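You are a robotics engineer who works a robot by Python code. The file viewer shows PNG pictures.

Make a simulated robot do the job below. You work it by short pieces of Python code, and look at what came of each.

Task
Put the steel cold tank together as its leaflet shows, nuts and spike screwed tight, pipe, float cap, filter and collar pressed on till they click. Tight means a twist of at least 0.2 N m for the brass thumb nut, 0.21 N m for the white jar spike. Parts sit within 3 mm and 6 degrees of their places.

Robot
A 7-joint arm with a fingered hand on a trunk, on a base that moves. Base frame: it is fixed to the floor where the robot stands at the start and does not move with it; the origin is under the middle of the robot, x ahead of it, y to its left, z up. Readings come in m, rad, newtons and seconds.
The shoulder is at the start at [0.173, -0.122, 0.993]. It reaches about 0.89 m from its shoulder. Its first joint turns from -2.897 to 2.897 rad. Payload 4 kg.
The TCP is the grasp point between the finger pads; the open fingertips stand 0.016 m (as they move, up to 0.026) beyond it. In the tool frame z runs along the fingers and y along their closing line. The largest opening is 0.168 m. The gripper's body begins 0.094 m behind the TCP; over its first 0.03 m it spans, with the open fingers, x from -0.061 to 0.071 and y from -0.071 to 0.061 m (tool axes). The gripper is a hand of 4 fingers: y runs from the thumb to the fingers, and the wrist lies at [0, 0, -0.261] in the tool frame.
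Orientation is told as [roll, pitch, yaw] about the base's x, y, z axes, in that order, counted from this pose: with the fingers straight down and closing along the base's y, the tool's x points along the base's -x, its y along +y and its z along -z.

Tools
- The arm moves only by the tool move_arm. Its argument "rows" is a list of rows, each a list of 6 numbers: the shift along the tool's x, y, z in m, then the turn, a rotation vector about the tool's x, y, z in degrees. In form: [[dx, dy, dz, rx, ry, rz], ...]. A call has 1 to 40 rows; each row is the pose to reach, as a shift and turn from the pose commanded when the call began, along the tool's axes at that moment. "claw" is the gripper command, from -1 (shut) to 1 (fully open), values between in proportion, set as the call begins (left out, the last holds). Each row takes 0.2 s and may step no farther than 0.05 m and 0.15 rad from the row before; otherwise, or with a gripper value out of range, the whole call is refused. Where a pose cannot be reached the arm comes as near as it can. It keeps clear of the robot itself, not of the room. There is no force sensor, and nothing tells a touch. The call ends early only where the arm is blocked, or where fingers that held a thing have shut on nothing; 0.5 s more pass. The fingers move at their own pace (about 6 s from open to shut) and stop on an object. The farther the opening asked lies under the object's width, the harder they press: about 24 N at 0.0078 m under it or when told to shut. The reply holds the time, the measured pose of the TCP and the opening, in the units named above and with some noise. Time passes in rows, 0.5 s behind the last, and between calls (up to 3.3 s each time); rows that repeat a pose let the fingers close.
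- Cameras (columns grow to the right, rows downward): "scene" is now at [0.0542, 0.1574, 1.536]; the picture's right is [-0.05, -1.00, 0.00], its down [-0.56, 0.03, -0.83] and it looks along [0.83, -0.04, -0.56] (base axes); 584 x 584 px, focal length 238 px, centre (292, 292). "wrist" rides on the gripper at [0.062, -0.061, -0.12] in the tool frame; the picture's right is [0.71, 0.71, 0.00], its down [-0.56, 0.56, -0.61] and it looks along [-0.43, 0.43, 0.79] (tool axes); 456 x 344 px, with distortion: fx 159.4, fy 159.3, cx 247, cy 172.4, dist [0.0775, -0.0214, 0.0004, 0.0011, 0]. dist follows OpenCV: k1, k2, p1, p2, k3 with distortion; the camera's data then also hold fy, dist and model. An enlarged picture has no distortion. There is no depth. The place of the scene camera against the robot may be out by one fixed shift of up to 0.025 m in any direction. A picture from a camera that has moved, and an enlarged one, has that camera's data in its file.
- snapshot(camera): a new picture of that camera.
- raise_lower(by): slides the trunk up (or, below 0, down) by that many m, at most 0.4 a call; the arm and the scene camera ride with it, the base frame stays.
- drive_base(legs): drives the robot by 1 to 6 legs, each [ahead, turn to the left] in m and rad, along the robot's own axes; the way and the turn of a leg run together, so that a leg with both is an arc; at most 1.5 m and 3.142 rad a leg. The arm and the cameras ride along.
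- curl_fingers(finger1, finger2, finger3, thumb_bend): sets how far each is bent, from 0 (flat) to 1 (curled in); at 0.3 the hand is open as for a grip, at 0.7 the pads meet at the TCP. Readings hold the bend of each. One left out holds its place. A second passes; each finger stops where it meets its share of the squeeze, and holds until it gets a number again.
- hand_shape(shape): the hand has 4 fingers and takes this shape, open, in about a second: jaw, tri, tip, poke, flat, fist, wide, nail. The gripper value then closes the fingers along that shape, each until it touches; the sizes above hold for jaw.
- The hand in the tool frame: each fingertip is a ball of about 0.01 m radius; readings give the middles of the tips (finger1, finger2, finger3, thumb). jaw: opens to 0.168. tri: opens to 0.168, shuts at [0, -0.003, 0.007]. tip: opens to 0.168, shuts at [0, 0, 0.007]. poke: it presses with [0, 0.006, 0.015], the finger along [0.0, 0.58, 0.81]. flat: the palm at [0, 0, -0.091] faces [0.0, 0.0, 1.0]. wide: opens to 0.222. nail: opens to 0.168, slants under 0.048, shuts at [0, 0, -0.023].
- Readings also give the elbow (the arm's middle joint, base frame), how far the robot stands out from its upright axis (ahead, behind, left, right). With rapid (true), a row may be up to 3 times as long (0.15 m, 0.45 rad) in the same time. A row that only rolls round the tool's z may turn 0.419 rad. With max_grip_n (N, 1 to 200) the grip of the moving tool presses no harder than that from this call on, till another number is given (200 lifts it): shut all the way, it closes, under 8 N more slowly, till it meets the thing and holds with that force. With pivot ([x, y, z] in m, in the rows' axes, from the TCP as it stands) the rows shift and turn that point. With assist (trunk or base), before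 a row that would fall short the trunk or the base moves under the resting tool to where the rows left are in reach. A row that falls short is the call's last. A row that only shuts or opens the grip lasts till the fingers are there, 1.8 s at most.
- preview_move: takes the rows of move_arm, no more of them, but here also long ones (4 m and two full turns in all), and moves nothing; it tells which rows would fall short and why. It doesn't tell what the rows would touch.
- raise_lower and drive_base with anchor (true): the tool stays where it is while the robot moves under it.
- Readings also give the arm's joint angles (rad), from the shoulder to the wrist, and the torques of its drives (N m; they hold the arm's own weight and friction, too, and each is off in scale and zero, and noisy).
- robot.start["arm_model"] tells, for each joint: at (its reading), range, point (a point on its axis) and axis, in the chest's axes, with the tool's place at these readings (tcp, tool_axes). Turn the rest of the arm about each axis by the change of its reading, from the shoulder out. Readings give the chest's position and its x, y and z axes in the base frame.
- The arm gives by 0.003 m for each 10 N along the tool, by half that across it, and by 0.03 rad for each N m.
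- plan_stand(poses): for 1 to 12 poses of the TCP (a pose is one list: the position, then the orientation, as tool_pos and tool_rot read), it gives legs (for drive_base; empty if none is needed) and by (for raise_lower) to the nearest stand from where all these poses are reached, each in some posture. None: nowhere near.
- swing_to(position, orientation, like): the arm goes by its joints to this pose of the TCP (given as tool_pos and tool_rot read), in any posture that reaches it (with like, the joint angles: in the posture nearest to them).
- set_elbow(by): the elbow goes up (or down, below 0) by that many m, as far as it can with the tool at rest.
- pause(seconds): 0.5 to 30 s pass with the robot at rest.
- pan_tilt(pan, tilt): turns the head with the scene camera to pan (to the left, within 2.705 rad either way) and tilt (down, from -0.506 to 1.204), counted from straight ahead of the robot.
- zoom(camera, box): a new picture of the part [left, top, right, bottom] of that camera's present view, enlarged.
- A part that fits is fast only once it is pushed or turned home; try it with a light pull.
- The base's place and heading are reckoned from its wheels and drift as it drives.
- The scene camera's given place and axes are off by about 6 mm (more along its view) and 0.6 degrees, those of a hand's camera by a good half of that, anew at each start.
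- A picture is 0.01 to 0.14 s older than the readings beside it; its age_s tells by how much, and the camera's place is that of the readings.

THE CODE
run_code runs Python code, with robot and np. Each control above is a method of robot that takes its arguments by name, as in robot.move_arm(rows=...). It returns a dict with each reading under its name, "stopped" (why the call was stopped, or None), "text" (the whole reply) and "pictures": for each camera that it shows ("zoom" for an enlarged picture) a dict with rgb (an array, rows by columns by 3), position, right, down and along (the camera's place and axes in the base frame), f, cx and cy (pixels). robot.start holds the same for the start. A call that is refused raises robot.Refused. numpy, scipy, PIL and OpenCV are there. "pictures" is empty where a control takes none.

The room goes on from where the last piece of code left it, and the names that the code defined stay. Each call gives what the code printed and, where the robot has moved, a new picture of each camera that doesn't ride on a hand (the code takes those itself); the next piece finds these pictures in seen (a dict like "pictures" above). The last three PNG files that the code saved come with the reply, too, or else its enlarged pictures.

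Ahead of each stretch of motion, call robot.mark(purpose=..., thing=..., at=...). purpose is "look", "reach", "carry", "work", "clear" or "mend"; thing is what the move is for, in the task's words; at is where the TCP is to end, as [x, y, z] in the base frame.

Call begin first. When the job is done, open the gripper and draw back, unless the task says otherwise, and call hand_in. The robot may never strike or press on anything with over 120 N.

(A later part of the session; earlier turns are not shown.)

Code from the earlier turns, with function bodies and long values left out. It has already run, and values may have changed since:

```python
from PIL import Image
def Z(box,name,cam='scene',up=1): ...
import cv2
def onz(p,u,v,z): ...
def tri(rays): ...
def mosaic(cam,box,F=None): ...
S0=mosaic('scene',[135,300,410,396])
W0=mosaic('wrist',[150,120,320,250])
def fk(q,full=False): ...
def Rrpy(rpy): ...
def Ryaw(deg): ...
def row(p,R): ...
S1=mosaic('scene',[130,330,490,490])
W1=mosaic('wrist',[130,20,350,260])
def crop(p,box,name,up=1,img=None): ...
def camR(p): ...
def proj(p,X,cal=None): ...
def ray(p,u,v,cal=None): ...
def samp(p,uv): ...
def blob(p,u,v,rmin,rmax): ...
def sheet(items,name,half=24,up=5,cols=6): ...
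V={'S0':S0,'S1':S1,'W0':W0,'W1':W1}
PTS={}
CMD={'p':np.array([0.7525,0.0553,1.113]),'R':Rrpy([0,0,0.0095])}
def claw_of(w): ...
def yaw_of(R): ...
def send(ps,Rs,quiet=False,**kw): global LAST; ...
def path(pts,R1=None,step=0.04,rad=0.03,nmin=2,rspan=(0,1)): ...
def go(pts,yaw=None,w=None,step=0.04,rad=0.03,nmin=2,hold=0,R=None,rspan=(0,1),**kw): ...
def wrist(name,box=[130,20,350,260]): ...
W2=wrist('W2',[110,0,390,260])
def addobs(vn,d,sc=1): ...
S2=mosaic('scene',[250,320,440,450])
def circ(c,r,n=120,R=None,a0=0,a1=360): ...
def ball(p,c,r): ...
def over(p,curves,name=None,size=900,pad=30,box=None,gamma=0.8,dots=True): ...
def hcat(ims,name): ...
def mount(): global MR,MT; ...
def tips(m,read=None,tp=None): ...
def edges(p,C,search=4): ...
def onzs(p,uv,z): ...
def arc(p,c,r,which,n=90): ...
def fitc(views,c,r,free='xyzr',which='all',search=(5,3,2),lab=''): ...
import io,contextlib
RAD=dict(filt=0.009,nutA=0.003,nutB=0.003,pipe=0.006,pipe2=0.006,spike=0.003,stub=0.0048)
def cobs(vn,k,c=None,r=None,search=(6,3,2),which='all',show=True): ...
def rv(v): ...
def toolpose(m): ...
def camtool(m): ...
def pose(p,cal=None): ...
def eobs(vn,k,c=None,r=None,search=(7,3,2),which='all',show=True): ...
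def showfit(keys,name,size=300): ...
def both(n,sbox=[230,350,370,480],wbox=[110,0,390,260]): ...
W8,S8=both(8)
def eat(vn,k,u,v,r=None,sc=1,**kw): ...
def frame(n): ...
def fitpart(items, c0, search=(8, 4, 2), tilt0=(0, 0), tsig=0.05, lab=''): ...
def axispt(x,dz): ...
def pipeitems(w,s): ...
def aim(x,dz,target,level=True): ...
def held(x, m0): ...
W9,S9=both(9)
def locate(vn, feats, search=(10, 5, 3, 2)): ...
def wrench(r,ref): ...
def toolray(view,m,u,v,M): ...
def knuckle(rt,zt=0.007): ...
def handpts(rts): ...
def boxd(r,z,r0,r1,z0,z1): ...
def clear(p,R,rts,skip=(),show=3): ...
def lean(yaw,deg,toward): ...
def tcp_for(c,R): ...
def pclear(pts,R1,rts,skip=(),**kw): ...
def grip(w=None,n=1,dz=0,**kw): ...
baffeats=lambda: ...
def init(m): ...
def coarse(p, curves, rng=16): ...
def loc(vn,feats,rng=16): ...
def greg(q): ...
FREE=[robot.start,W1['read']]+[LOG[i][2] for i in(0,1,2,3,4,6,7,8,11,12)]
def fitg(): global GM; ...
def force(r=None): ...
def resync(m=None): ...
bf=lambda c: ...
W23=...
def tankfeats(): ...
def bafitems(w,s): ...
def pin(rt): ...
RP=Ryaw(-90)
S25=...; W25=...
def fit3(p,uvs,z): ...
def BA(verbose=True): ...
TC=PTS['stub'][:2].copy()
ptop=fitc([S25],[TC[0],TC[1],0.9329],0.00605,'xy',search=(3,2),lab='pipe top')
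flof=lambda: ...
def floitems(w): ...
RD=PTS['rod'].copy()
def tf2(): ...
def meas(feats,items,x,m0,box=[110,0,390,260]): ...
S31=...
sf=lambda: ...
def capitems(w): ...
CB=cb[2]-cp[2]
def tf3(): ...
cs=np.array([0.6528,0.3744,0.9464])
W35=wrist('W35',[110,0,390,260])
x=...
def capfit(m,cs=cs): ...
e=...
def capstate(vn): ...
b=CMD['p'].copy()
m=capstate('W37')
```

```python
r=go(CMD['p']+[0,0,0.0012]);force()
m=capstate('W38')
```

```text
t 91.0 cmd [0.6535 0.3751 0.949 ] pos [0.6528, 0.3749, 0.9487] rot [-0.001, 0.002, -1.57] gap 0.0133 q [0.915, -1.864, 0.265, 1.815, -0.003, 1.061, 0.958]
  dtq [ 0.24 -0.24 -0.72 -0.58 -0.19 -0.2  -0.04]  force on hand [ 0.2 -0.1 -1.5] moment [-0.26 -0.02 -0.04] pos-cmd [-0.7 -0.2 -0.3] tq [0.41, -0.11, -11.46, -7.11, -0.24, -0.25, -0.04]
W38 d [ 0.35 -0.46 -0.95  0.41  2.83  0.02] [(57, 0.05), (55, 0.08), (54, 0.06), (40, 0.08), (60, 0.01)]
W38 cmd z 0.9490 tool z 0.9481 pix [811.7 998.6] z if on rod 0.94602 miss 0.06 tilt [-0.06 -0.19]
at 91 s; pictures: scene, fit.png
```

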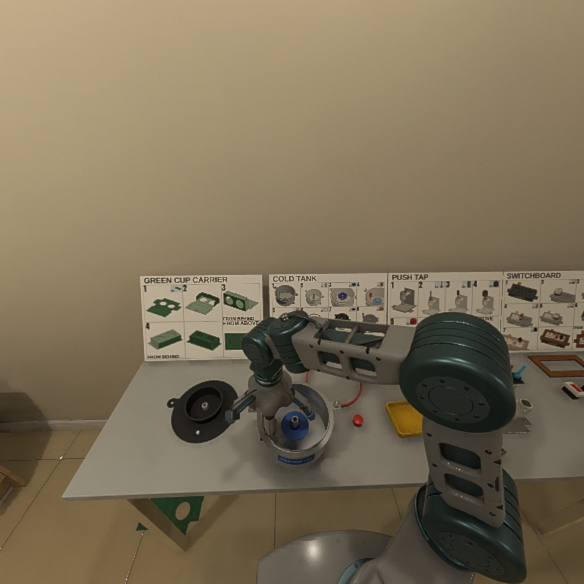

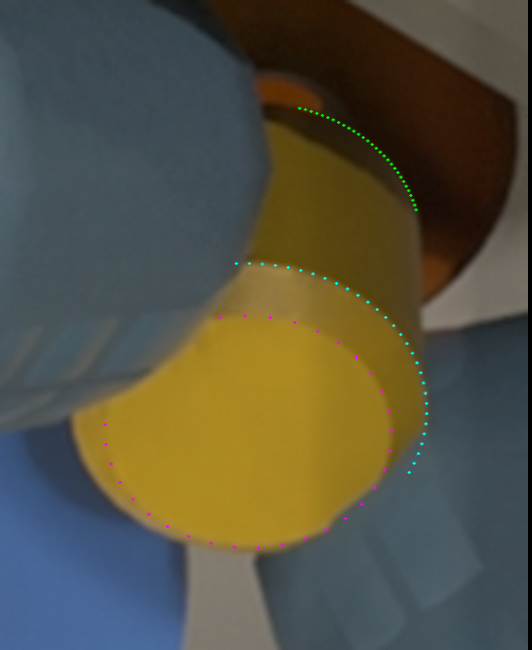

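```python
robot.mark(purpose='work',thing='yellow float cap',at=[0.653,0.374,0.96])
r=grip(0.02,n=2,dz=-0.0008);print(r['fingertips'])
if r['finger_gap']>0.017:
    b=np.r_[RD[:2]+[-0.0003,0.0005],0.967]
    r=go(b,step=0.008)
    r=grip(None,n=1);print(r['fingertips'])
    r=send([np.r_[b[:2],z] for z in(0.964,0.961,0.958,0.955,0.952,0.950)],[RP]*6);force();print(r['fingertips'])
    m=wrist('W39',[110,0,390,260]);loc('W39',tf3());print(toolpose(m)[0])
    cs2=np.r_[RD[:2],0.946]
    over(m,[circ(cs2,0.0075,60),circ(cs2+[0,0,CB],0.0075,60)],'fit.png',700,pad=70)
```

```text
t 91.9 cmd [0.6535 0.3751 0.9482] pos [0.6531, 0.3767, 0.9485] rot [0.001, 0.002, -1.567] gap 0.0191 q [0.913, -1.861, 0.267, 1.812, -0.003, 1.061, 0.958]
[[0.097, -0.0001, 0.0048], [0.0004, 0.017, 0.0052], [-0.0968, -0.0002, 0.0048], [-0.0004, -0.0175, 0.0046]]
t 93.2 cmd [0.6528 0.3748 0.967 ] pos [0.651, 0.3747, 0.9666] rot [0.001, 0.002, -1.567] gap 0.0207 q [0.902, -1.85, 0.232, 1.791, -0.003, 1.117, 0.958]
t 94.7 cmd [0.6528 0.3748 0.967 ] pos [0.651, 0.3746, 0.9664] rot [0.001, 0.002, -1.567] gap 0.0 q [0.902, -1.85, 0.232, 1.792, -0.003, 1.117, 0.958]
[[0.1173, -0.0001, -0.008], [0.0007, 0.0081, 0.0067], [-0.1177, -0.0005, -0.0085], [0.0002, -0.0075, 0.0073]]
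t 96.4 cmd [0.6528 0.3748 0.95  ] pos [0.6511, 0.375, 0.9608] rot [0.003, 0.009, -1.569] gap 0.0 q [0.904, -1.854, 0.239, 1.806, -0.005, 1.089, 0.962]
  dtq [-0.92 -0.34  9.95  7.84 -0.05 -0.92 -0.02]  force on hand [-0.4 -2.1 30.1] moment [-0.22  0.41 -0.02] pos-cmd [-1.7  0.2 10.8] tq [-0.75, -0.21, -0.59, 1.22, -0.1, -0.98, -0.02]
[[0.1121, -0.0002, -0.003], [0.0, 0.0084, 0.0063], [-0.1122, -0.0002, -0.0036], [0.0002, -0.0066, 0.0059]]
W39 d [ 0.24 -0.45 11.46  7.6  -1.6  -0.32] [(56, 0.04), (60, 0.09), (60, 0.06), (39, 0.13), (60, 0.01)]
[0.65304588 0.37431273 0.96146378]
at 96 s; pictures: scene, fit.png
```

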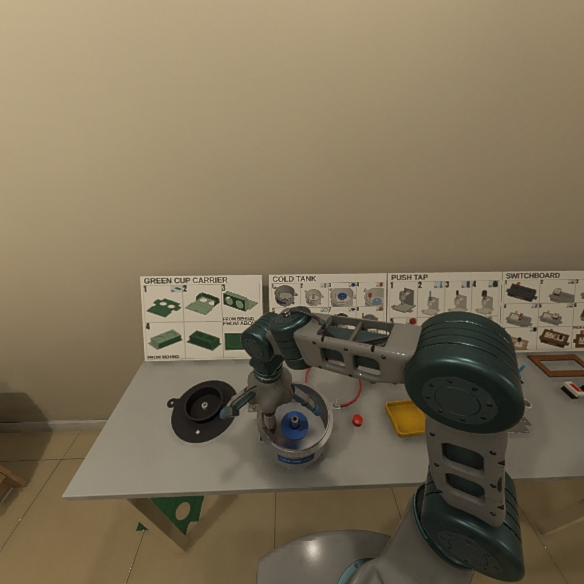

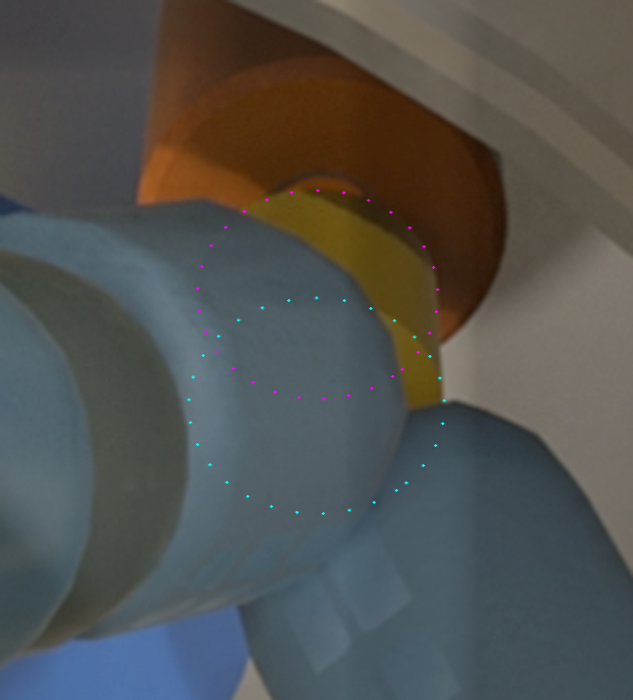

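```python
def profile(view,m,fi,name=None,half=0.03,n=600,lat=0.0):
    p,R=toolpose(m);ang=np.radians(90*fi);e=np.array([np.cos(ang),np.sin(ang),0]);l=np.cross([0,0,1],e);t=np.array(m['read']['fingertips'][fi])
    s=np.linspace(-half,half,n);G=t+s[None,:,None]*e+(s[:,None,None]-0.012)*np.array([0,0,1])+l*lat
    im=samp(view,proj(view,p+G@R.T)).clip(0,255);im=(255*(im/255)**0.6).astype(np.uint8).copy()
    c=(n//2,int(n/2+0.012/half*n/2));cv2.circle(im,c,int(0.01/half*n/2),(255,255,0),1);cv2.drawMarker(im,c,(255,0,0))
    o,_=pose(view);d=R.T@(p+R@t-o);d/=np.linalg.norm(d);print('view dir (radial,lat,z)',np.round([d@e,d@l,d[2]],2),t)
    return im
S39=mosaic('scene',[200,360,340,456])
hcat([profile(S25,W25,0,n=450),profile(S2,W2,0,n=450),profile(S0,W0,1,n=450)],'z1.png')
hcat([over(v,[ball(v,tips(m_)[i],0.01)],None,450,pad=50,gamma=0.6) for v,m_,i in((S25,W25,0),(S2,W2,0),(S0,W0,1))],'z2.png')
hcat([over(m_,[ball(m_,tips(m_)[i],0.01)],None,450,pad=60,gamma=0.55) for m_,i in((W25,1),(W2,0),(W1,1))],'z3.png')
```

```text
view dir (radial,lat,z) [0.11 0.66 0.75] [ 0.1257  0.0002 -0.0131]
view dir (radial,lat,z) [-0.17 -0.72  0.67] [ 0.0388 -0.0003  0.0075]
view dir (radial,lat,z) [-0.31  0.66  0.68] [-0.0003  0.0929  0.0076]
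at 96 s; pictures: z1.png, z2.png, z3.png
```

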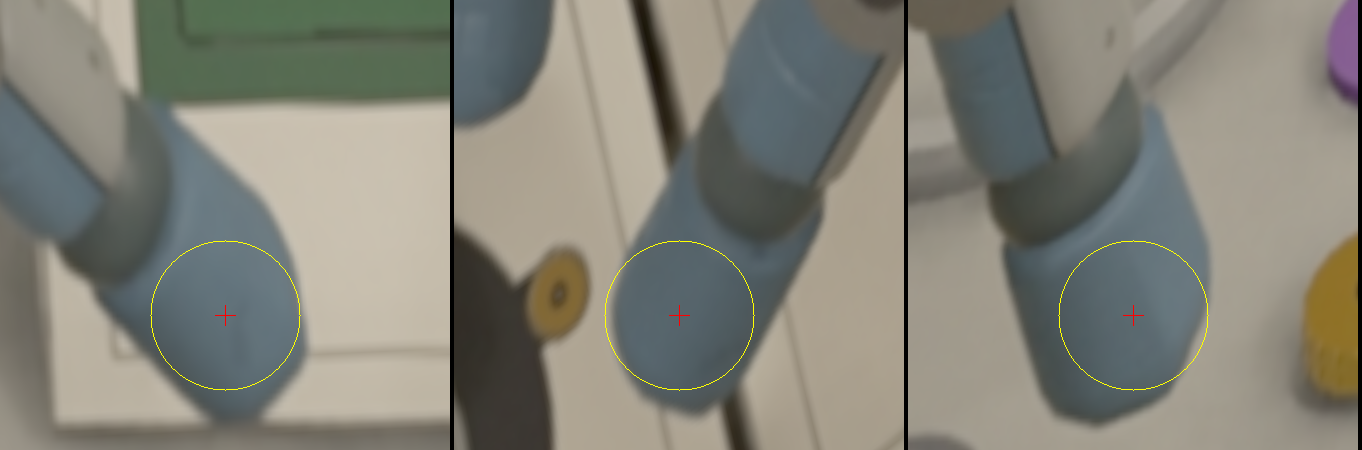

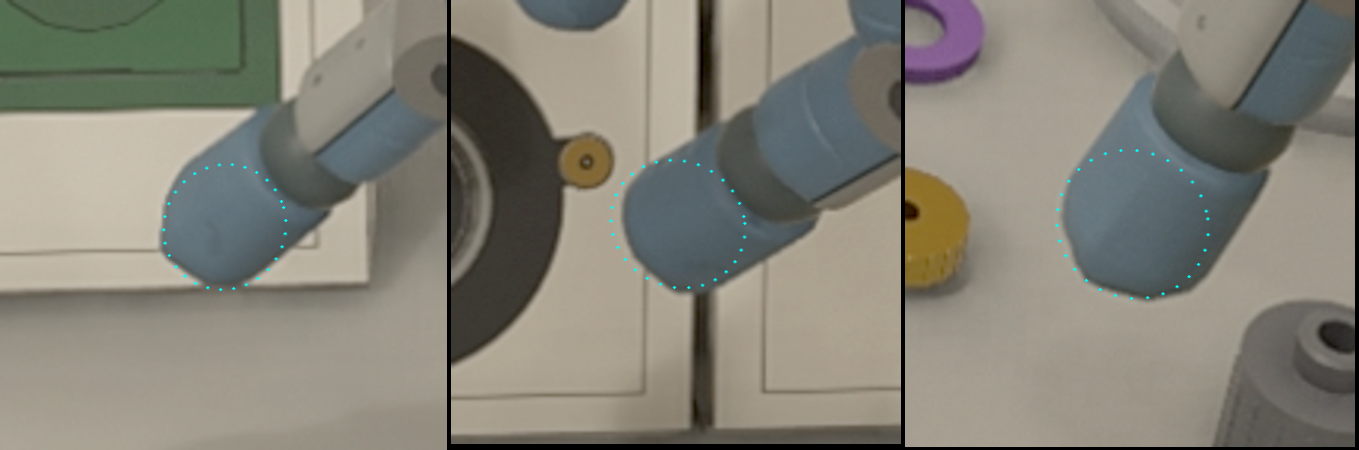

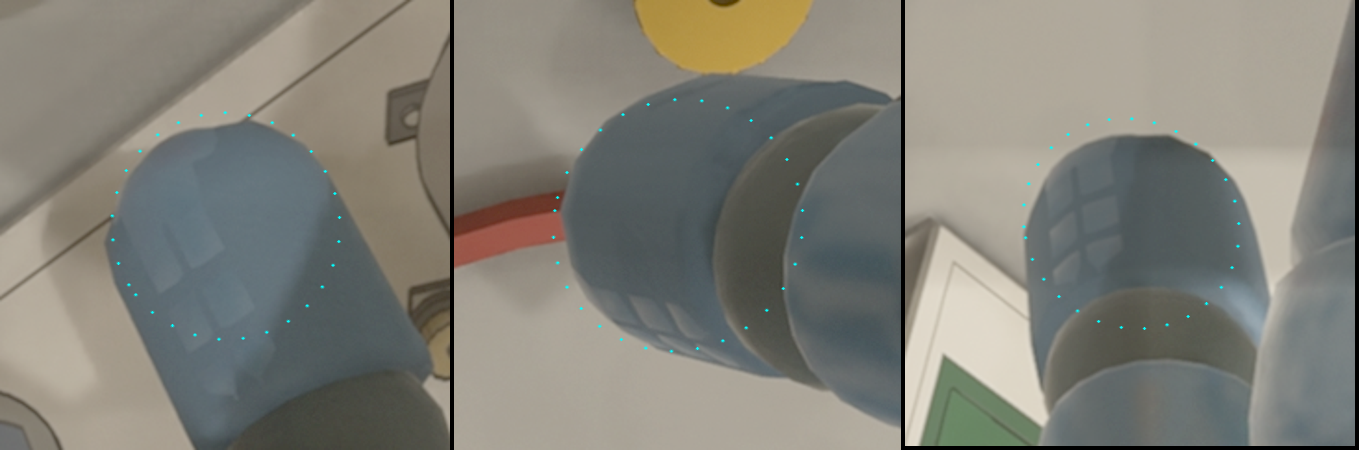

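```python
G=PTS['gout'].copy()
gi=fitc([S31,S25,W1,W2,W0],G,0.0853,'r',which='near',search=(3,2),lab='gasket inner')
fitc([S31],G,RAD['gout'],'xy',which='far',search=(3,2),lab='gasket now')
lip=fitc([W8,W9,W23],PTS['rim'],0.0845,'r',which=(180,360),search=(3,2),lab='lip outer top')
flg=fitc([W8,W9,W23,S1],PTS['rim']-[0,0,0.0058],0.094,'zr',which=[(170,260)]*3+['near'],search=(3,2),lab='flange')
robot.mark(purpose='clear',thing='yellow float cap',at=[0.68,0.345,1.03])
r=go([np.r_[CMD['p'][:2],1.0],[0.68,0.345,1.03]],step=0.03,rad=0.025)
robot.mark(purpose='reach',thing='red gasket ring',at=[float(G[0]),float(G[1]),0.869])
r=robot.hand_shape(shape='jaw');LAST=r
pts=[np.r_[G[:2]+[0,0.0007],1.02],np.r_[G[:2]+[0,0.0007],0.893]]
if pclear(pts,RP,0.075,rad=0.06)>4:
    r=go(pts,w=0.124,rad=0.06,hold=1);print(r['fingertips'])
    W40,S40=both(40,sbox=[240,330,400,470],wbox=[70,0,430,260])
    crop(W40,[0,0,W40['rgb'].shape[1],W40['rgb'].shape[0]],'z1.png',0.5);crop(S40,[0,0,S40['rgb'].shape[1],S40['rgb'].shape[0]],'z2.png',1.1)
```

```text
gasket inner [816.3  180.8  858.98  86.14] mad 0.22 [69, 68, 85, 57, 87]
gasket now [816.44 180.7  858.98  91.84] mad 0.01 [90]
lip outer top [652.43 317.   961.9   84.43] mad 0.10 [33, 18, 22]
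flange [652.43 317.   955.66  93.96] mad 0.06 [86, 87, 73, 90]
t 98.1 cmd [0.68  0.345 1.03 ] pos [0.6792, 0.3435, 1.0294] rot [-0.002, 0.003, -1.57] gap 0.0 q [0.885, -1.723, 0.14, 1.688, -0.01, 1.312, 0.855]
min clearance (('leaflet', 24.1), 28) of 29
t 101.6 cmd [0.8163 0.1815 0.893 ] pos [0.8127, 0.1805, 0.8915] rot [-0.001, 0.0, -1.568] gap 0.1258 q [1.119, -1.412, 0.529, 1.625, -0.003, 0.99, 0.304]
[[0.0706, -0.0001, 0.007], [0.0005, 0.0709, 0.0067], [-0.0711, -0.0003, 0.0076], [-0.0001, -0.0713, 0.007]]
at 102 s; pictures: scene, z1.png, z2.png
```

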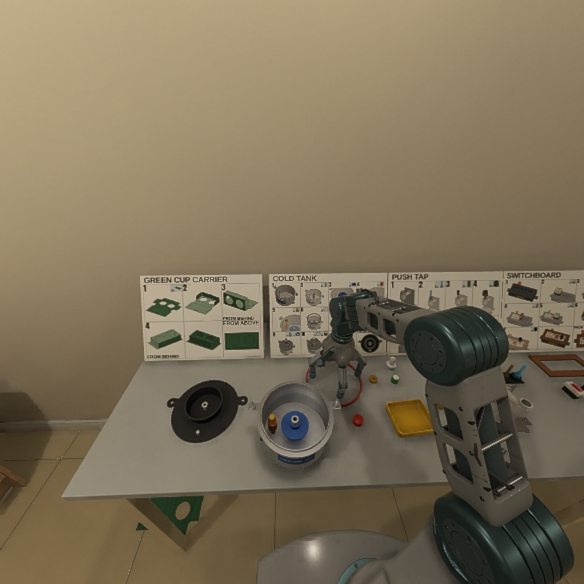

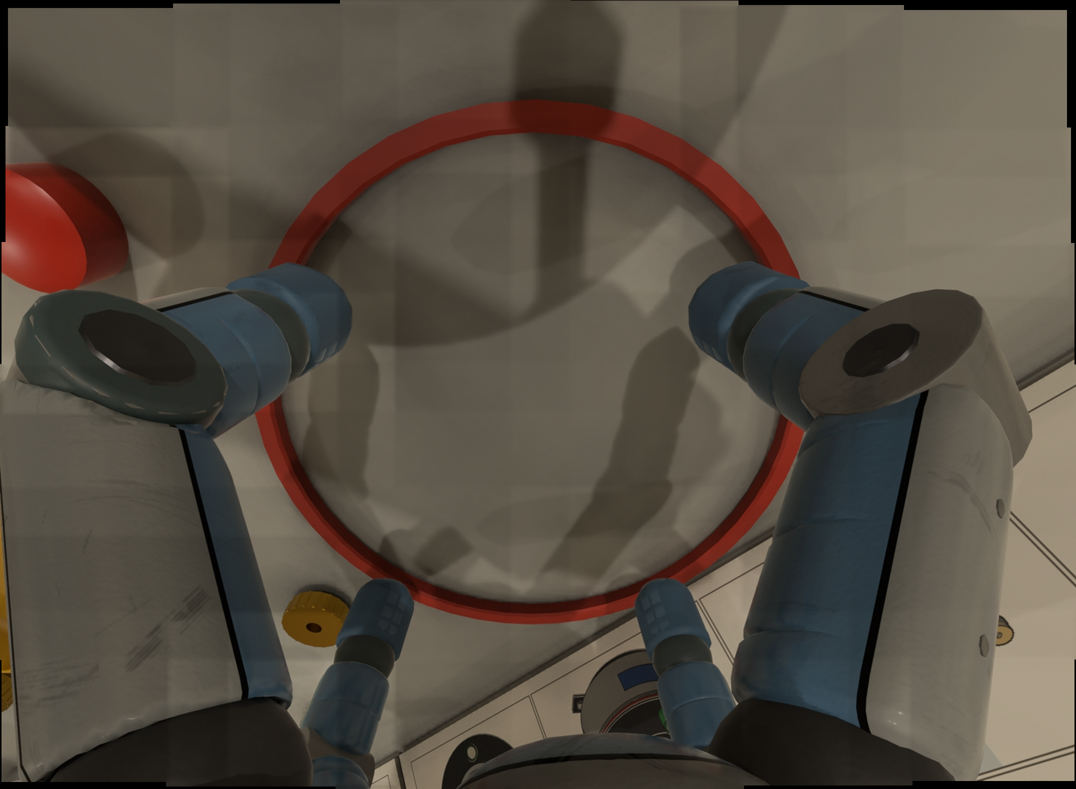

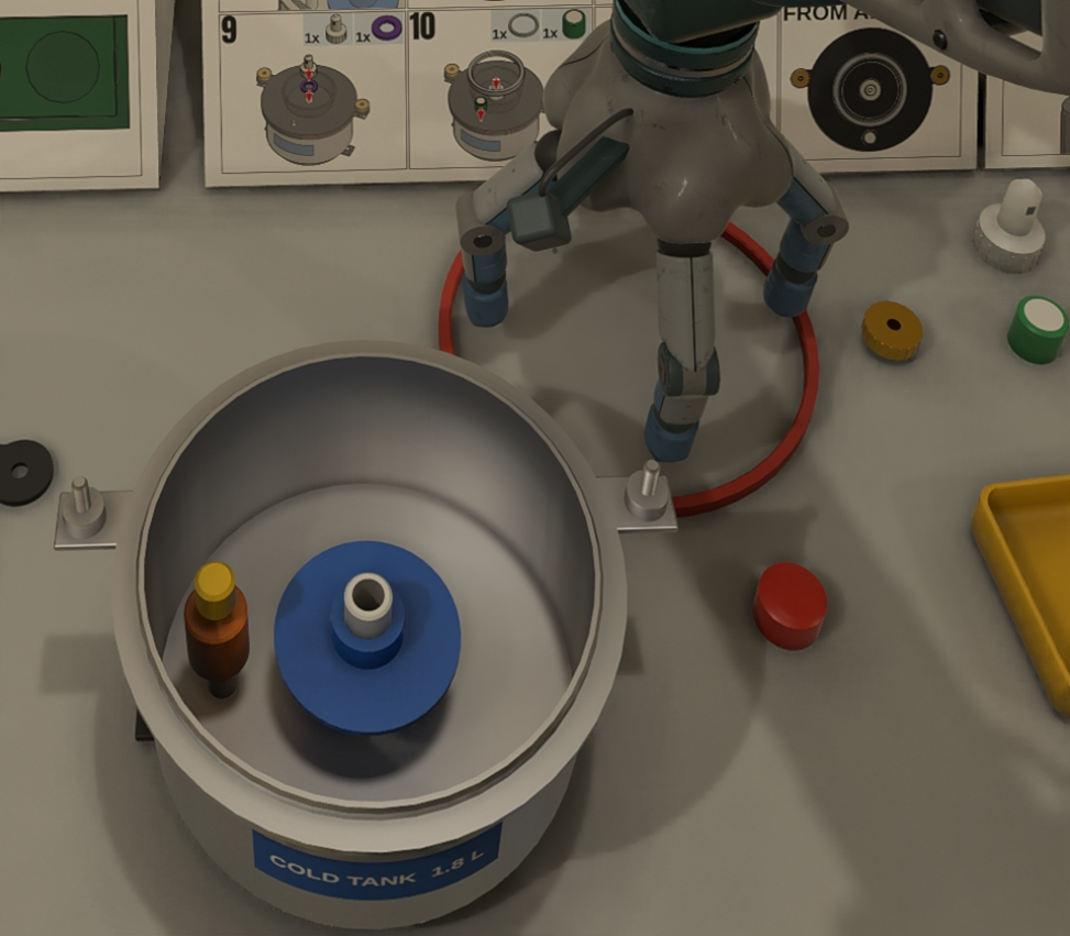

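```python
FREE.append(LAST);fitg()
gf=lambda:[(PTS['nutA'],0.0032,'all'),(G,RAD['gout'],(105,165)),(G,RAD['gout'],(-70,-20)),(G,RAD['gout'],(-130,-100)),(G,RAD['gout'],(10,40))]
loc('W40',gf());print(toolpose(W40)[0],G)
gi=fitc([W40],G,0.086,'r',which=(105,165),search=(6,3,2),lab='gasket inner')
gbi=fitc([W40],np.r_[G[:2],0.8515],gi[3],'z',which=(-70,-20),search=(4,3,2),lab='gasket inner bottom')
g=np.r_[G[:2]-W40['d'][:2]*0.5,0.8683]
r=go(g,step=0.008,hold=1);force()
W41,S41=both(41,sbox=[240,330,400,470],wbox=[70,0,430,260]);loc('W41',gf());print(toolpose(W41)[0],G,r['fingertips'])
over(W41,[circ(G,RAD['gout'],300),circ(G,gi[3],300)],'z1.png',1000)
```

```text
[ 2.24  1.35  1.03  0.18  0.12  0.19 -0.27 -0.05 -0.06  0.  ] [0.23 0.25 0.18 0.21 0.07 0.08 0.02]
W40 d [-1.83 -2.41 -0.9  -1.89  3.58  0.46] [(60, 0.06), (59, 0.06), (60, 0.08), (60, 0.05), (60, 0.05)]
[0.8144612  0.17909157 0.89209758] [0.81629526 0.18079986 0.85897885]
gasket inner [816.3  180.8  858.98  85.79] mad 0.07 [90]
gasket inner bottom [816.3  180.8  851.24  85.79] mad 0.16 [63]
t 103.1 cmd [0.8172 0.182  0.8683] pos [0.8156, 0.1815, 0.8689] rot [-0.001, 0.0, -1.568] gap 0.1258 q [1.11, -1.405, 0.578, 1.634, -0.003, 0.929, 0.304]
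  dtq [-0.29  0.01  0.29  0.24 -0.06 -0.04  0.03]  force on hand [-0.1 -0.4  0.9] moment [ 0.   -0.02  0.03] pos-cmd [-1.6 -0.5  0.6] tq [-0.11, 0.13, -13.24, -5.89, -0.12, -0.1, 0.03]
W41 d [ 0.17 -0.92  0.6  -3.38  1.06  0.63] [(32, 0.05), 0, (60, 0.07), (52, 0.06), (32, 0.08)]
[0.81738402 0.18108544 0.86889939] [0.81629526 0.18079986 0.85897885] [[0.0706, -0.0001, 0.007], [0.0005, 0.0709, 0.0067], [-0.0711, -0.0003, 0.0076], [-0.0001, -0.0713, 0.007]]
at 103 s; pictures: scene, z1.png
```

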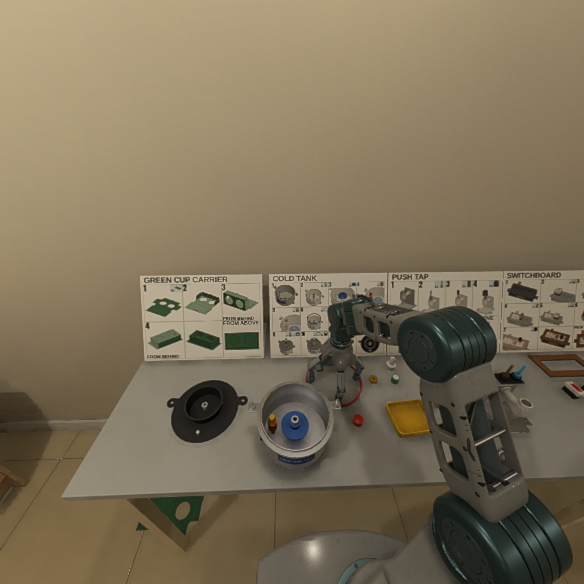

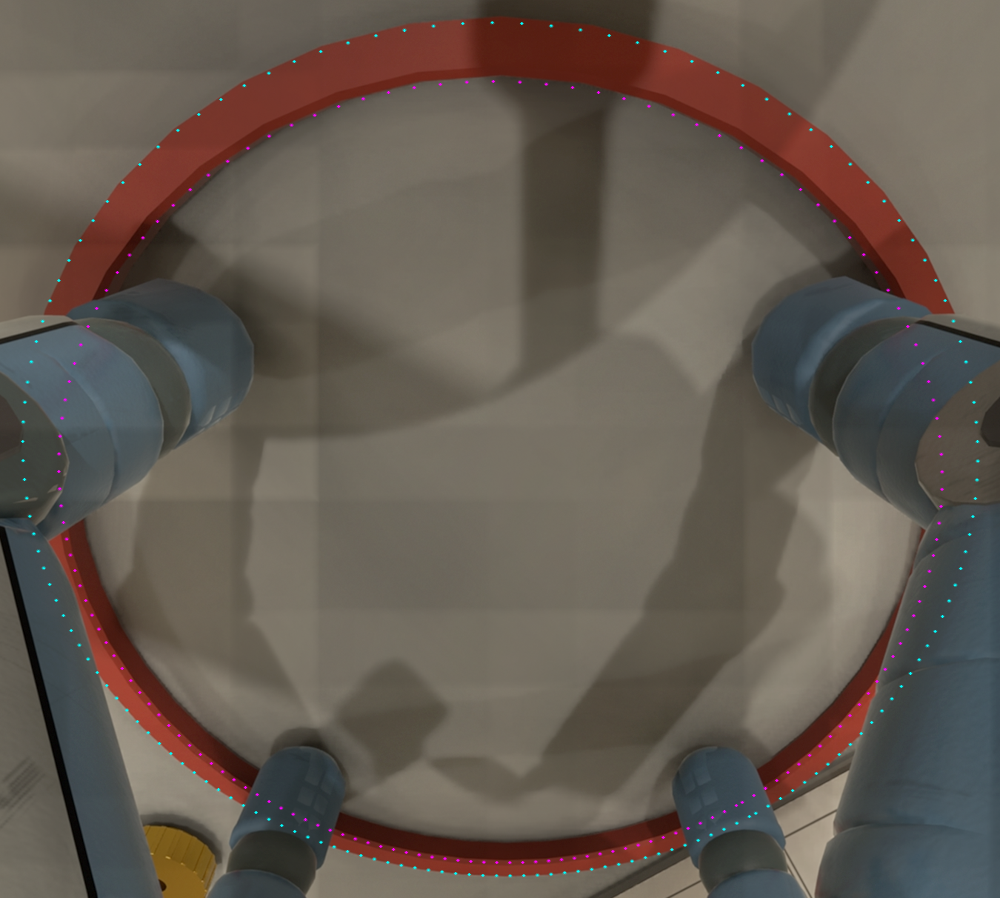

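```python
p=CMD['p']+[-0.0004,0,-0.0006]
r=send([p]*3,[RP]*3,claw=claw_of(0.138));force();print(r['fingertips'])
W42=wrist('W42',[70,0,430,260])
robot.mark(purpose='carry',thing='red gasket ring',at=[float(TC[0]),float(TC[1]),0.976])
r=go(CMD['p']+[0,0,0.009],step=0.003);force();print(r['fingertips'])
W43,S43=both(43,sbox=[240,330,400,470],wbox=[70,0,430,260])
def gasitems(w): return [(w,0,RAD['gout'],(105,165)),(w,0,RAD['gout'],(-70,-20)),(w,0,RAD['gout'],(-125,-100)),(w,0,RAD['gout'],(10,35)),(w,0,0.0858,(-70,-20)),(w,0,0.0858,(125,145))]
for m_ in(W41,W42,W43):
    m_['d']=np.zeros(6);x_=fitpart(gasitems(m_),m_['cmd'][0]+[-0.001,0.0005,-0.0095],search=(12,8,4,2));print((x_[:3]-m_['cmd'][0])*1000)
crop(S43,[300,100,850,550],'z1.png',1.5)
```

```text
t 104.4 cmd [0.8168 0.182  0.8677] pos [0.816, 0.1818, 0.8673] rot [-0.001, 0.0, -1.568] gap 0.1358 q [1.11, -1.405, 0.579, 1.635, -0.003, 0.927, 0.305]
  dtq [-0.31  0.15  0.08 -0.18  0.09  0.08 -0.01]  force on hand [-0.6 -0.1 -0.2] moment [ 0.17 -0.17 -0.01] pos-cmd [-0.8 -0.2 -0.4] tq [-0.13, 0.27, -13.45, -6.3, 0.03, 0.02, -0.01]
[[0.0783, -0.0002, 0.0072], [0.0003, 0.0784, 0.0062], [-0.0778, 0.0002, 0.0061], [-0.0006, -0.0777, 0.0064]]
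t 106.1 cmd [0.8168 0.182  0.8767] pos [0.8148, 0.1823, 0.8764] rot [-0.001, 0.0, -1.568] gap 0.136 q [1.105, -1.401, 0.562, 1.632, -0.003, 0.949, 0.305]
  dtq [-0.23  0.11  0.29 -0.21 -0.08  0.02 -0.  ]  force on hand [-0.6 -0.3  0.3] moment [-0.03 -0.19 -0.  ] pos-cmd [-2.   0.3 -0.3] tq [-0.05, 0.23, -13.15, -6.39, -0.14, -0.03, 0.0]
[[0.0775, 0.0, 0.0069], [-0.0005, 0.0773, 0.0073], [-0.0778, 0.0002, 0.0061], [-0.0006, -0.0777, 0.0064]]
 pos [816.06 182.37 858.51] tilt deg [-0.01  0.05] [(60, 0.04), (60, 0.07), (58, 0.06), (43, 0.12), 0, (60, 0.04)]
[-1.15283912  0.37050572 -9.79012969]
 pos [816.32 182.14 859.01] tilt deg [-0.04  0.07] [(60, 0.05), (60, 0.06), (60, 0.05), (43, 0.09), 0, (60, 0.04)]
[-0.49593601  0.13602223 -8.6863409 ]
 pos [817.05 182.48 867.87] tilt deg [ 0.7  -0.52] [(42, 0.07), 0, (60, 0.12), (45, 0.16), (60, 0.05), (56, 0.04)]
[ 0.23599025  0.47215947 -8.83489559]
at 106 s; pictures: scene, fit.png, z1.png
```

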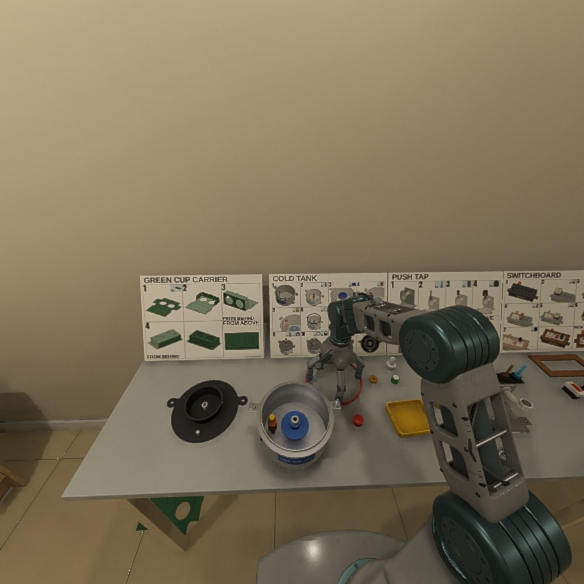

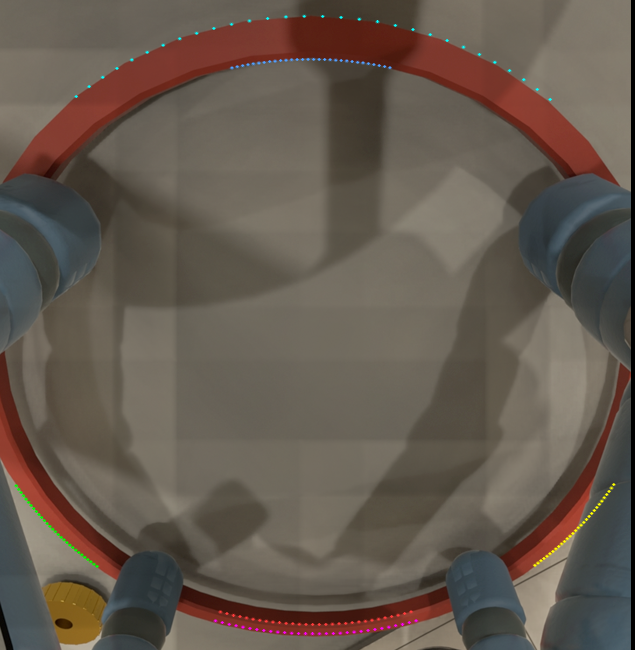

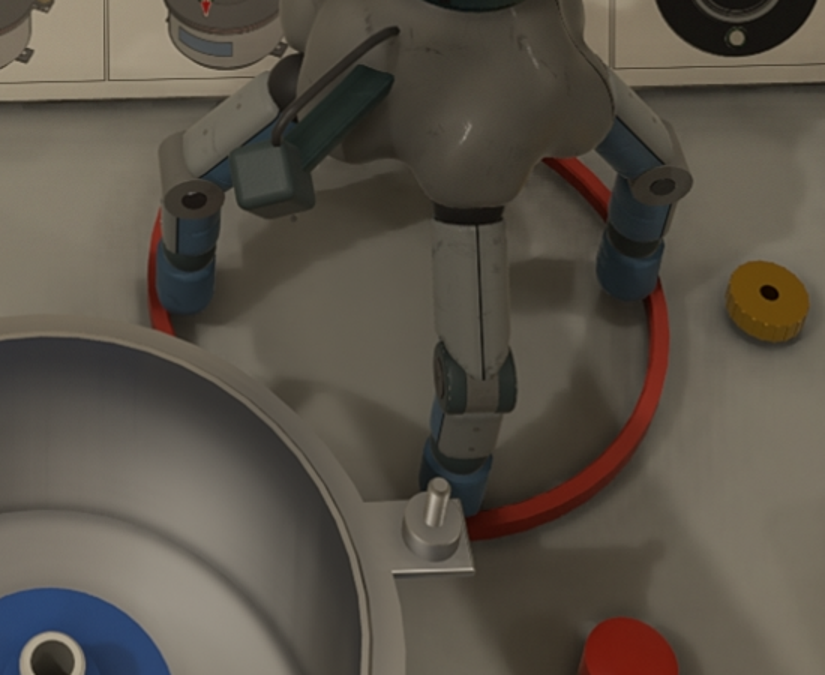

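```python
def chroma(p,fn):
    q={k:v for k,v in p.items() if k!='_g'};I=p['rgb'].astype(np.float32);c=cv2.GaussianBlur(fn(I).astype(np.float32),(0,0),0.7);q['_g']=np.repeat(c[...,None],3,2);return q
red=lambda I:np.clip((I[...,0]-I[...,1])/(I[...,0]+I[...,1]+8),0.15,0.42)*200
def gasitems(w):
    w=chroma(w,red);return [(w,0,RAD['gout'],a) for a in((105,165),(-70,-20),(-125,-100),(10,25))]+[(w,-0.0076,0.0858,a) for a in((-70,-20),(-130,-100),(10,40))]
for m_ in(W42,W43):
    x_=fitpart(gasitems(m_),m_['cmd'][0]+[-0.0005,0.0003,-0.009],search=(10,6,3,2));print((x_[:3]-m_['cmd'][0])*1000)
xg=x_
```

```text
pos [816.41 182.17 859.47] tilt deg [-0.01  0.24] [(58, 0.05), 0, 0, (34, 0.39), (60, 0.06), (60, 0.06), (60, 0.07)]
[-0.39830932  0.16688638 -8.2260372 ]
 pos [816.78 182.08 867.63] tilt deg [-0.18 -0.32] [(55, 0.05), (60, 0.07), (60, 0.06), (5, 0.52), 0, 0, (60, 0.08)]
[-0.03075422  0.08005663 -9.07345071]
at 106 s; pictures: fit.png
```

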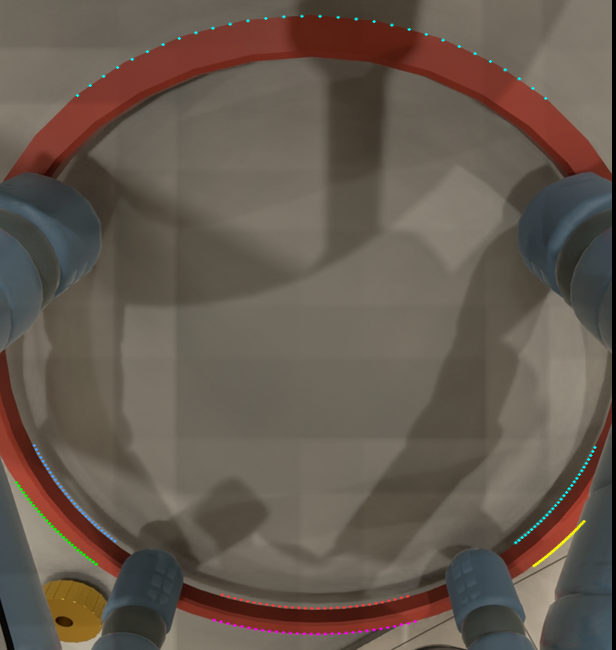

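```python
def gasitems(w): return [(w,0,RAD['gout'],a) for a in((105,165),(-70,-20),(-125,-100),(10,28))]
for m_ in(W42,W43):
    x_=fitpart(gasitems(m_),m_['cmd'][0]+[-0.0005,0.0003,-0.009],search=(10,6,3,2));print((x_[:3]-m_['cmd'][0])*1000)
xg=x_
uv=proj(W43,xg[:3]+[0.065,-0.065,0]).astype(int)
hcat([np.array(Image.fromarray(m_['rgb'][uv[1]-110:uv[1]+40,uv[0]:uv[0]+330]).resize((660,300))) for m_ in(W42,W43)],'z1.png')
```

```text
pos [816.3  182.12 859.02] tilt deg [-0.05  0.05] [(60, 0.05), (60, 0.08), (60, 0.05), (54, 0.07)]
[-0.5127952   0.11555541 -8.68258127]
 pos [816.61 182.06 867.14] tilt deg [-0.35  0.05] [(60, 0.04), (60, 0.08), (60, 0.05), (50, 0.05)]
[-0.20680829  0.05583812 -9.56090224]
at 106 s; pictures: fit.png, z1.png
```

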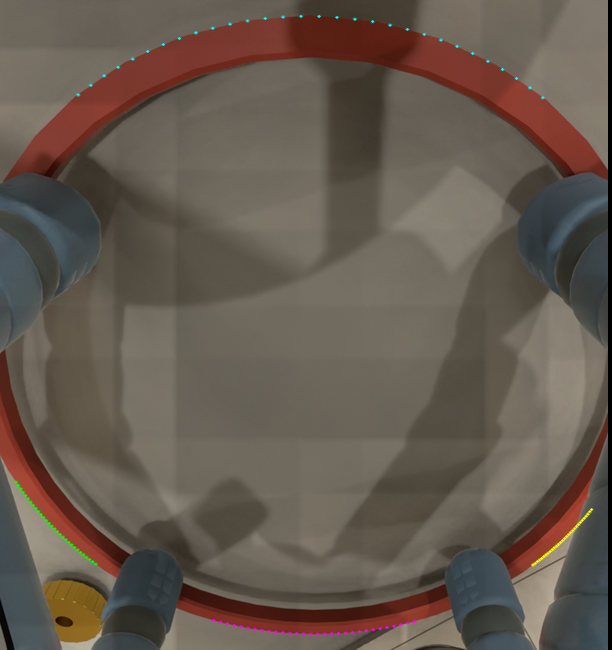

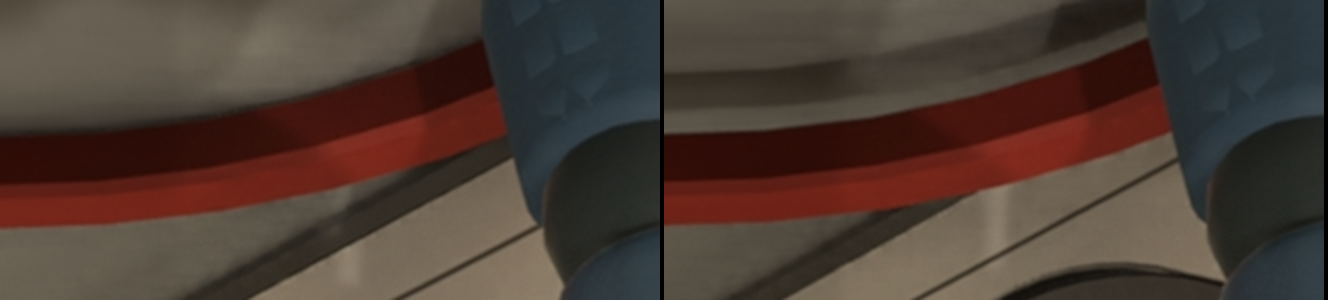

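```python
r=go(CMD['p']+[0,0,0.016],step=0.006);print(r['fingertips'])
W44=wrist('W44',[70,0,430,260])
xg=fitpart(gasitems(W44),W44['cmd'][0]+[-0.0002,0.0,-0.0098],search=(10,6,3,2));print((xg[:3]-W44['cmd'][0])*1000)
```

```text
t 107.6 cmd [0.8168 0.182  0.8927] pos [0.8161, 0.1823, 0.8911] rot [0.001, 0.0, -1.568] gap 0.1376 q [1.098, -1.393, 0.529, 1.625, -0.003, 0.988, 0.305]
[[0.0779, -0.0001, 0.0072], [-0.0005, 0.0773, 0.0073], [-0.0778, 0.0002, 0.0061], [-0.0003, -0.0773, 0.0069]]
 pos [816.35 182.17 882.62] tilt deg [-0.08  0.09] [(60, 0.05), (59, 0.08), (60, 0.06), (49, 0.06)]
[ -0.46454333   0.16386604 -10.08453286]
at 108 s; pictures: scene, fit.png
```

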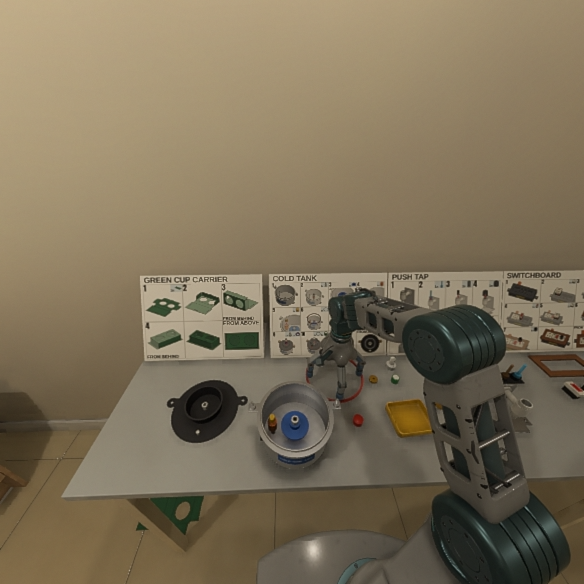

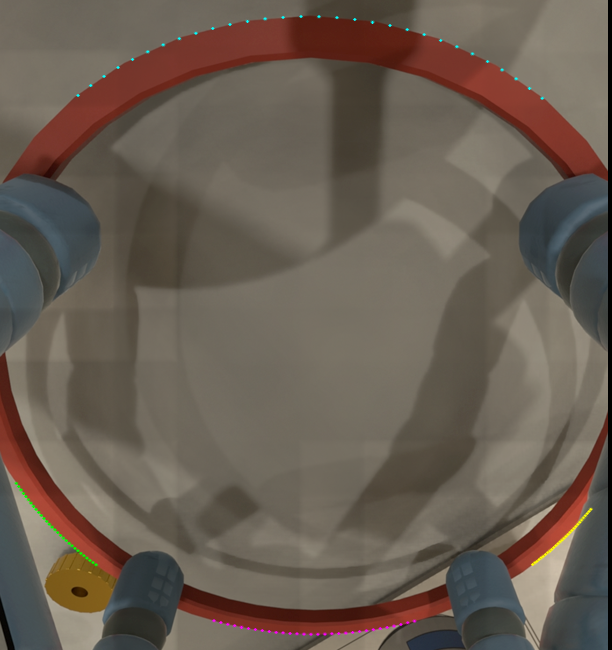

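```python
BAFC=np.r_[0.65253,0.31709,0.9063]
def tf4(): return [(ptop[:3],0.00605,'all'),(BAFC,0.036,(-120,30)),(PTS['rim'],RAD['rim'],(-65,-25))]
tgt=np.r_[TC+[0.0003,0.0008],0.9835]
r=go([np.r_[CMD['p'][:2],1.025],np.r_[tgt[:2],1.025],tgt],rad=0.028,step=0.045,hold=1);print(r['fingertips'])
W45=wrist('W45',[70,0,430,260]);loc('W45',tf4())
xg=fitpart(gasitems(W45),toolpose(W45)[0]+[-0.0004,0.0001,-0.0112],search=(8,5,3,2));print('in hand',(xg[:3]-toolpose(W45)[0])*1000,'err',(xg[:2]-TC)*1000)
crop(W45,[0,0,W45['rgb'].shape[1],W45['rgb'].shape[0]],'z1.png',0.5)
```

```text
t 110.5 cmd [0.6527 0.3178 0.9835] pos [0.6501, 0.317, 0.9815] rot [-0.002, -0.002, -1.571] gap 0.1397 q [1.028, -1.864, 0.122, 1.874, -0.002, 1.147, 0.846]
[[0.0779, -0.0001, 0.0072], [-0.0005, 0.0773, 0.0073], [-0.0795, 0.0005, 0.0057], [-0.0003, -0.0773, 0.0069]]
W45 d [-0.51 -1.3  -1.42  0.77  0.11  0.  ] [(60, 0.05), (60, 0.06), (60, 0.07)]
 pos [651.65 316.67 971.26] tilt deg [-0.07 -0.27] [(60, 0.05), (60, 0.08), (60, 0.05), (53, 0.06)]
in hand [ -0.58329729   0.16541512 -10.82095524] err [-0.792024   -0.33407271]
at 110 s; pictures: scene, fit.png, z1.png
```

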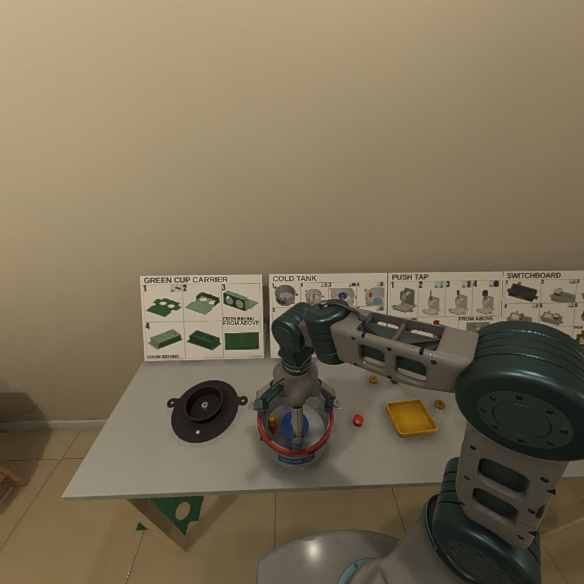

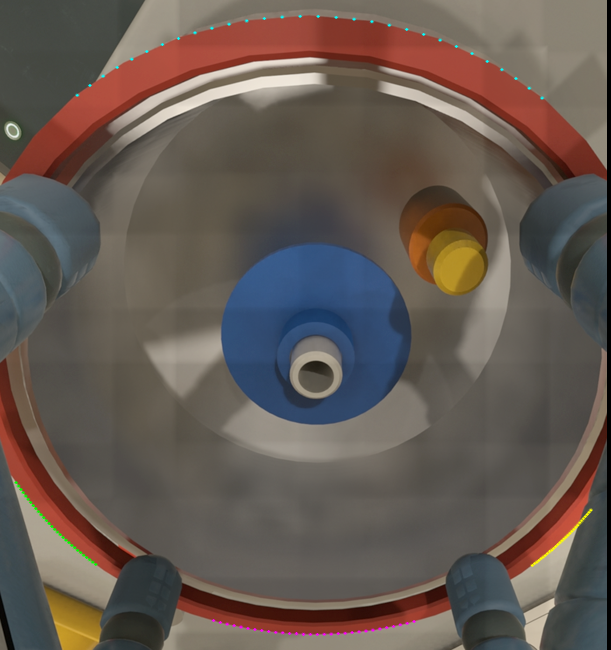

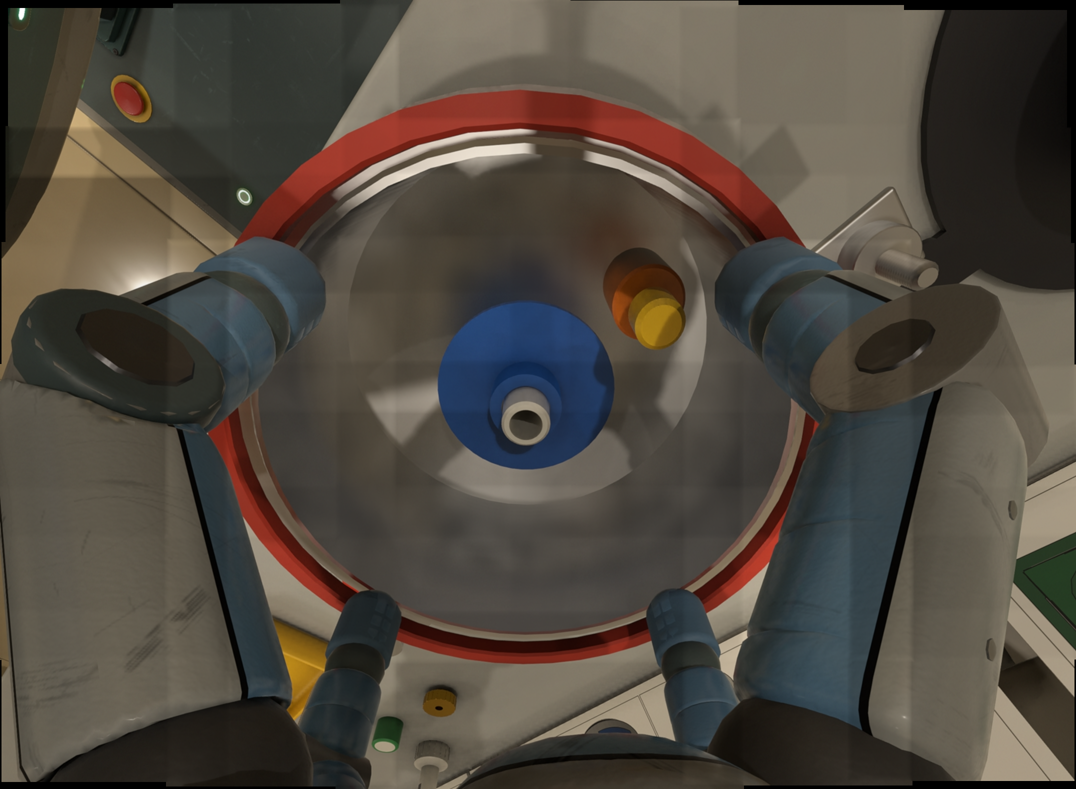

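```python
r=go(CMD['p']+[0.0002,0,-0.0052],step=0.003);force()
W46=wrist('W46',[70,0,430,260]);loc('W46',tf4())
xg=fitpart(gasitems(W46),toolpose(W46)[0]+[-0.0005,0.0001,-0.0112],search=(8,5,3,2));print('in hand',(xg[:3]-toolpose(W46)[0])*1000,'err',(xg[:2]-TC)*1000,'bottom',xg[2]-0.0076)
if xg[2]-0.0076<0.9612 and np.abs(xg[3:]).max()<0.015:
    robot.mark(purpose='clear',thing='red gasket ring',at=[float(TC[0]),float(TC[1]),1.02])
    r=grip(0.122,n=1)
    W47,S47=both(47,sbox=[130,340,370,480],wbox=[70,0,430,260]);loc('W47',tf4())
    xg=fitpart(gasitems(W47),np.r_[TC,0.9633],search=(10,6,3,2));print('err',(xg[:2]-TC)*1000)
    crop(S47,[0,0,S47['rgb'].shape[1],S47['rgb'].shape[0]],'z1.png',0.9)
```

```text
t 111.4 cmd [0.6529 0.3178 0.9783] pos [0.6519, 0.3179, 0.9772] rot [-0.002, 0.0, -1.571] gap 0.1363 q [1.026, -1.862, 0.131, 1.881, -0.002, 1.131, 0.845]
  dtq [ 0.37 -0.03 -0.14 -0.03 -0.11  0.   -0.01]  force on hand [ 0.4  0.5 -0.2] moment [-0.22 -0.03 -0.01] pos-cmd [-1.   0.1 -1.1] tq [0.55, 0.09, -9.52, -6.7, -0.16, -0.05, -0.01]
W46 d [ 0.54 -0.71 -0.8   1.51  0.22  0.  ] [(60, 0.09), (60, 0.06), (60, 0.08)]
 pos [652.84 317.35 966.42] tilt deg [ 0.73 -0.44] [(60, 0.05), (60, 0.08), (60, 0.05), (54, 0.06)]
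in hand [ -0.63665891   0.25569602 -11.08537554] err [0.40275433 0.34885159] bottom 0.9588164051595034
t 112.9 cmd [0.6529 0.3178 0.9783] pos [0.6518, 0.3178, 0.9773] rot [-0.002, -0.002, -1.571] gap 0.1223 q [1.028, -1.862, 0.131, 1.881, -0.002, 1.131, 0.845]
W47 d [ 0.36 -0.83 -0.67  1.37  0.23  0.  ] [(60, 0.09), (60, 0.07), (60, 0.08)]
 pos [652.58 317.48 964.04] tilt deg [-0.06 -0.15] [(60, 0.05), (60, 0.08), (60, 0.06), (53, 0.06)]
err [0.14276117 0.47796015]
at 113 s; pictures: scene, fit.png, z1.png
```

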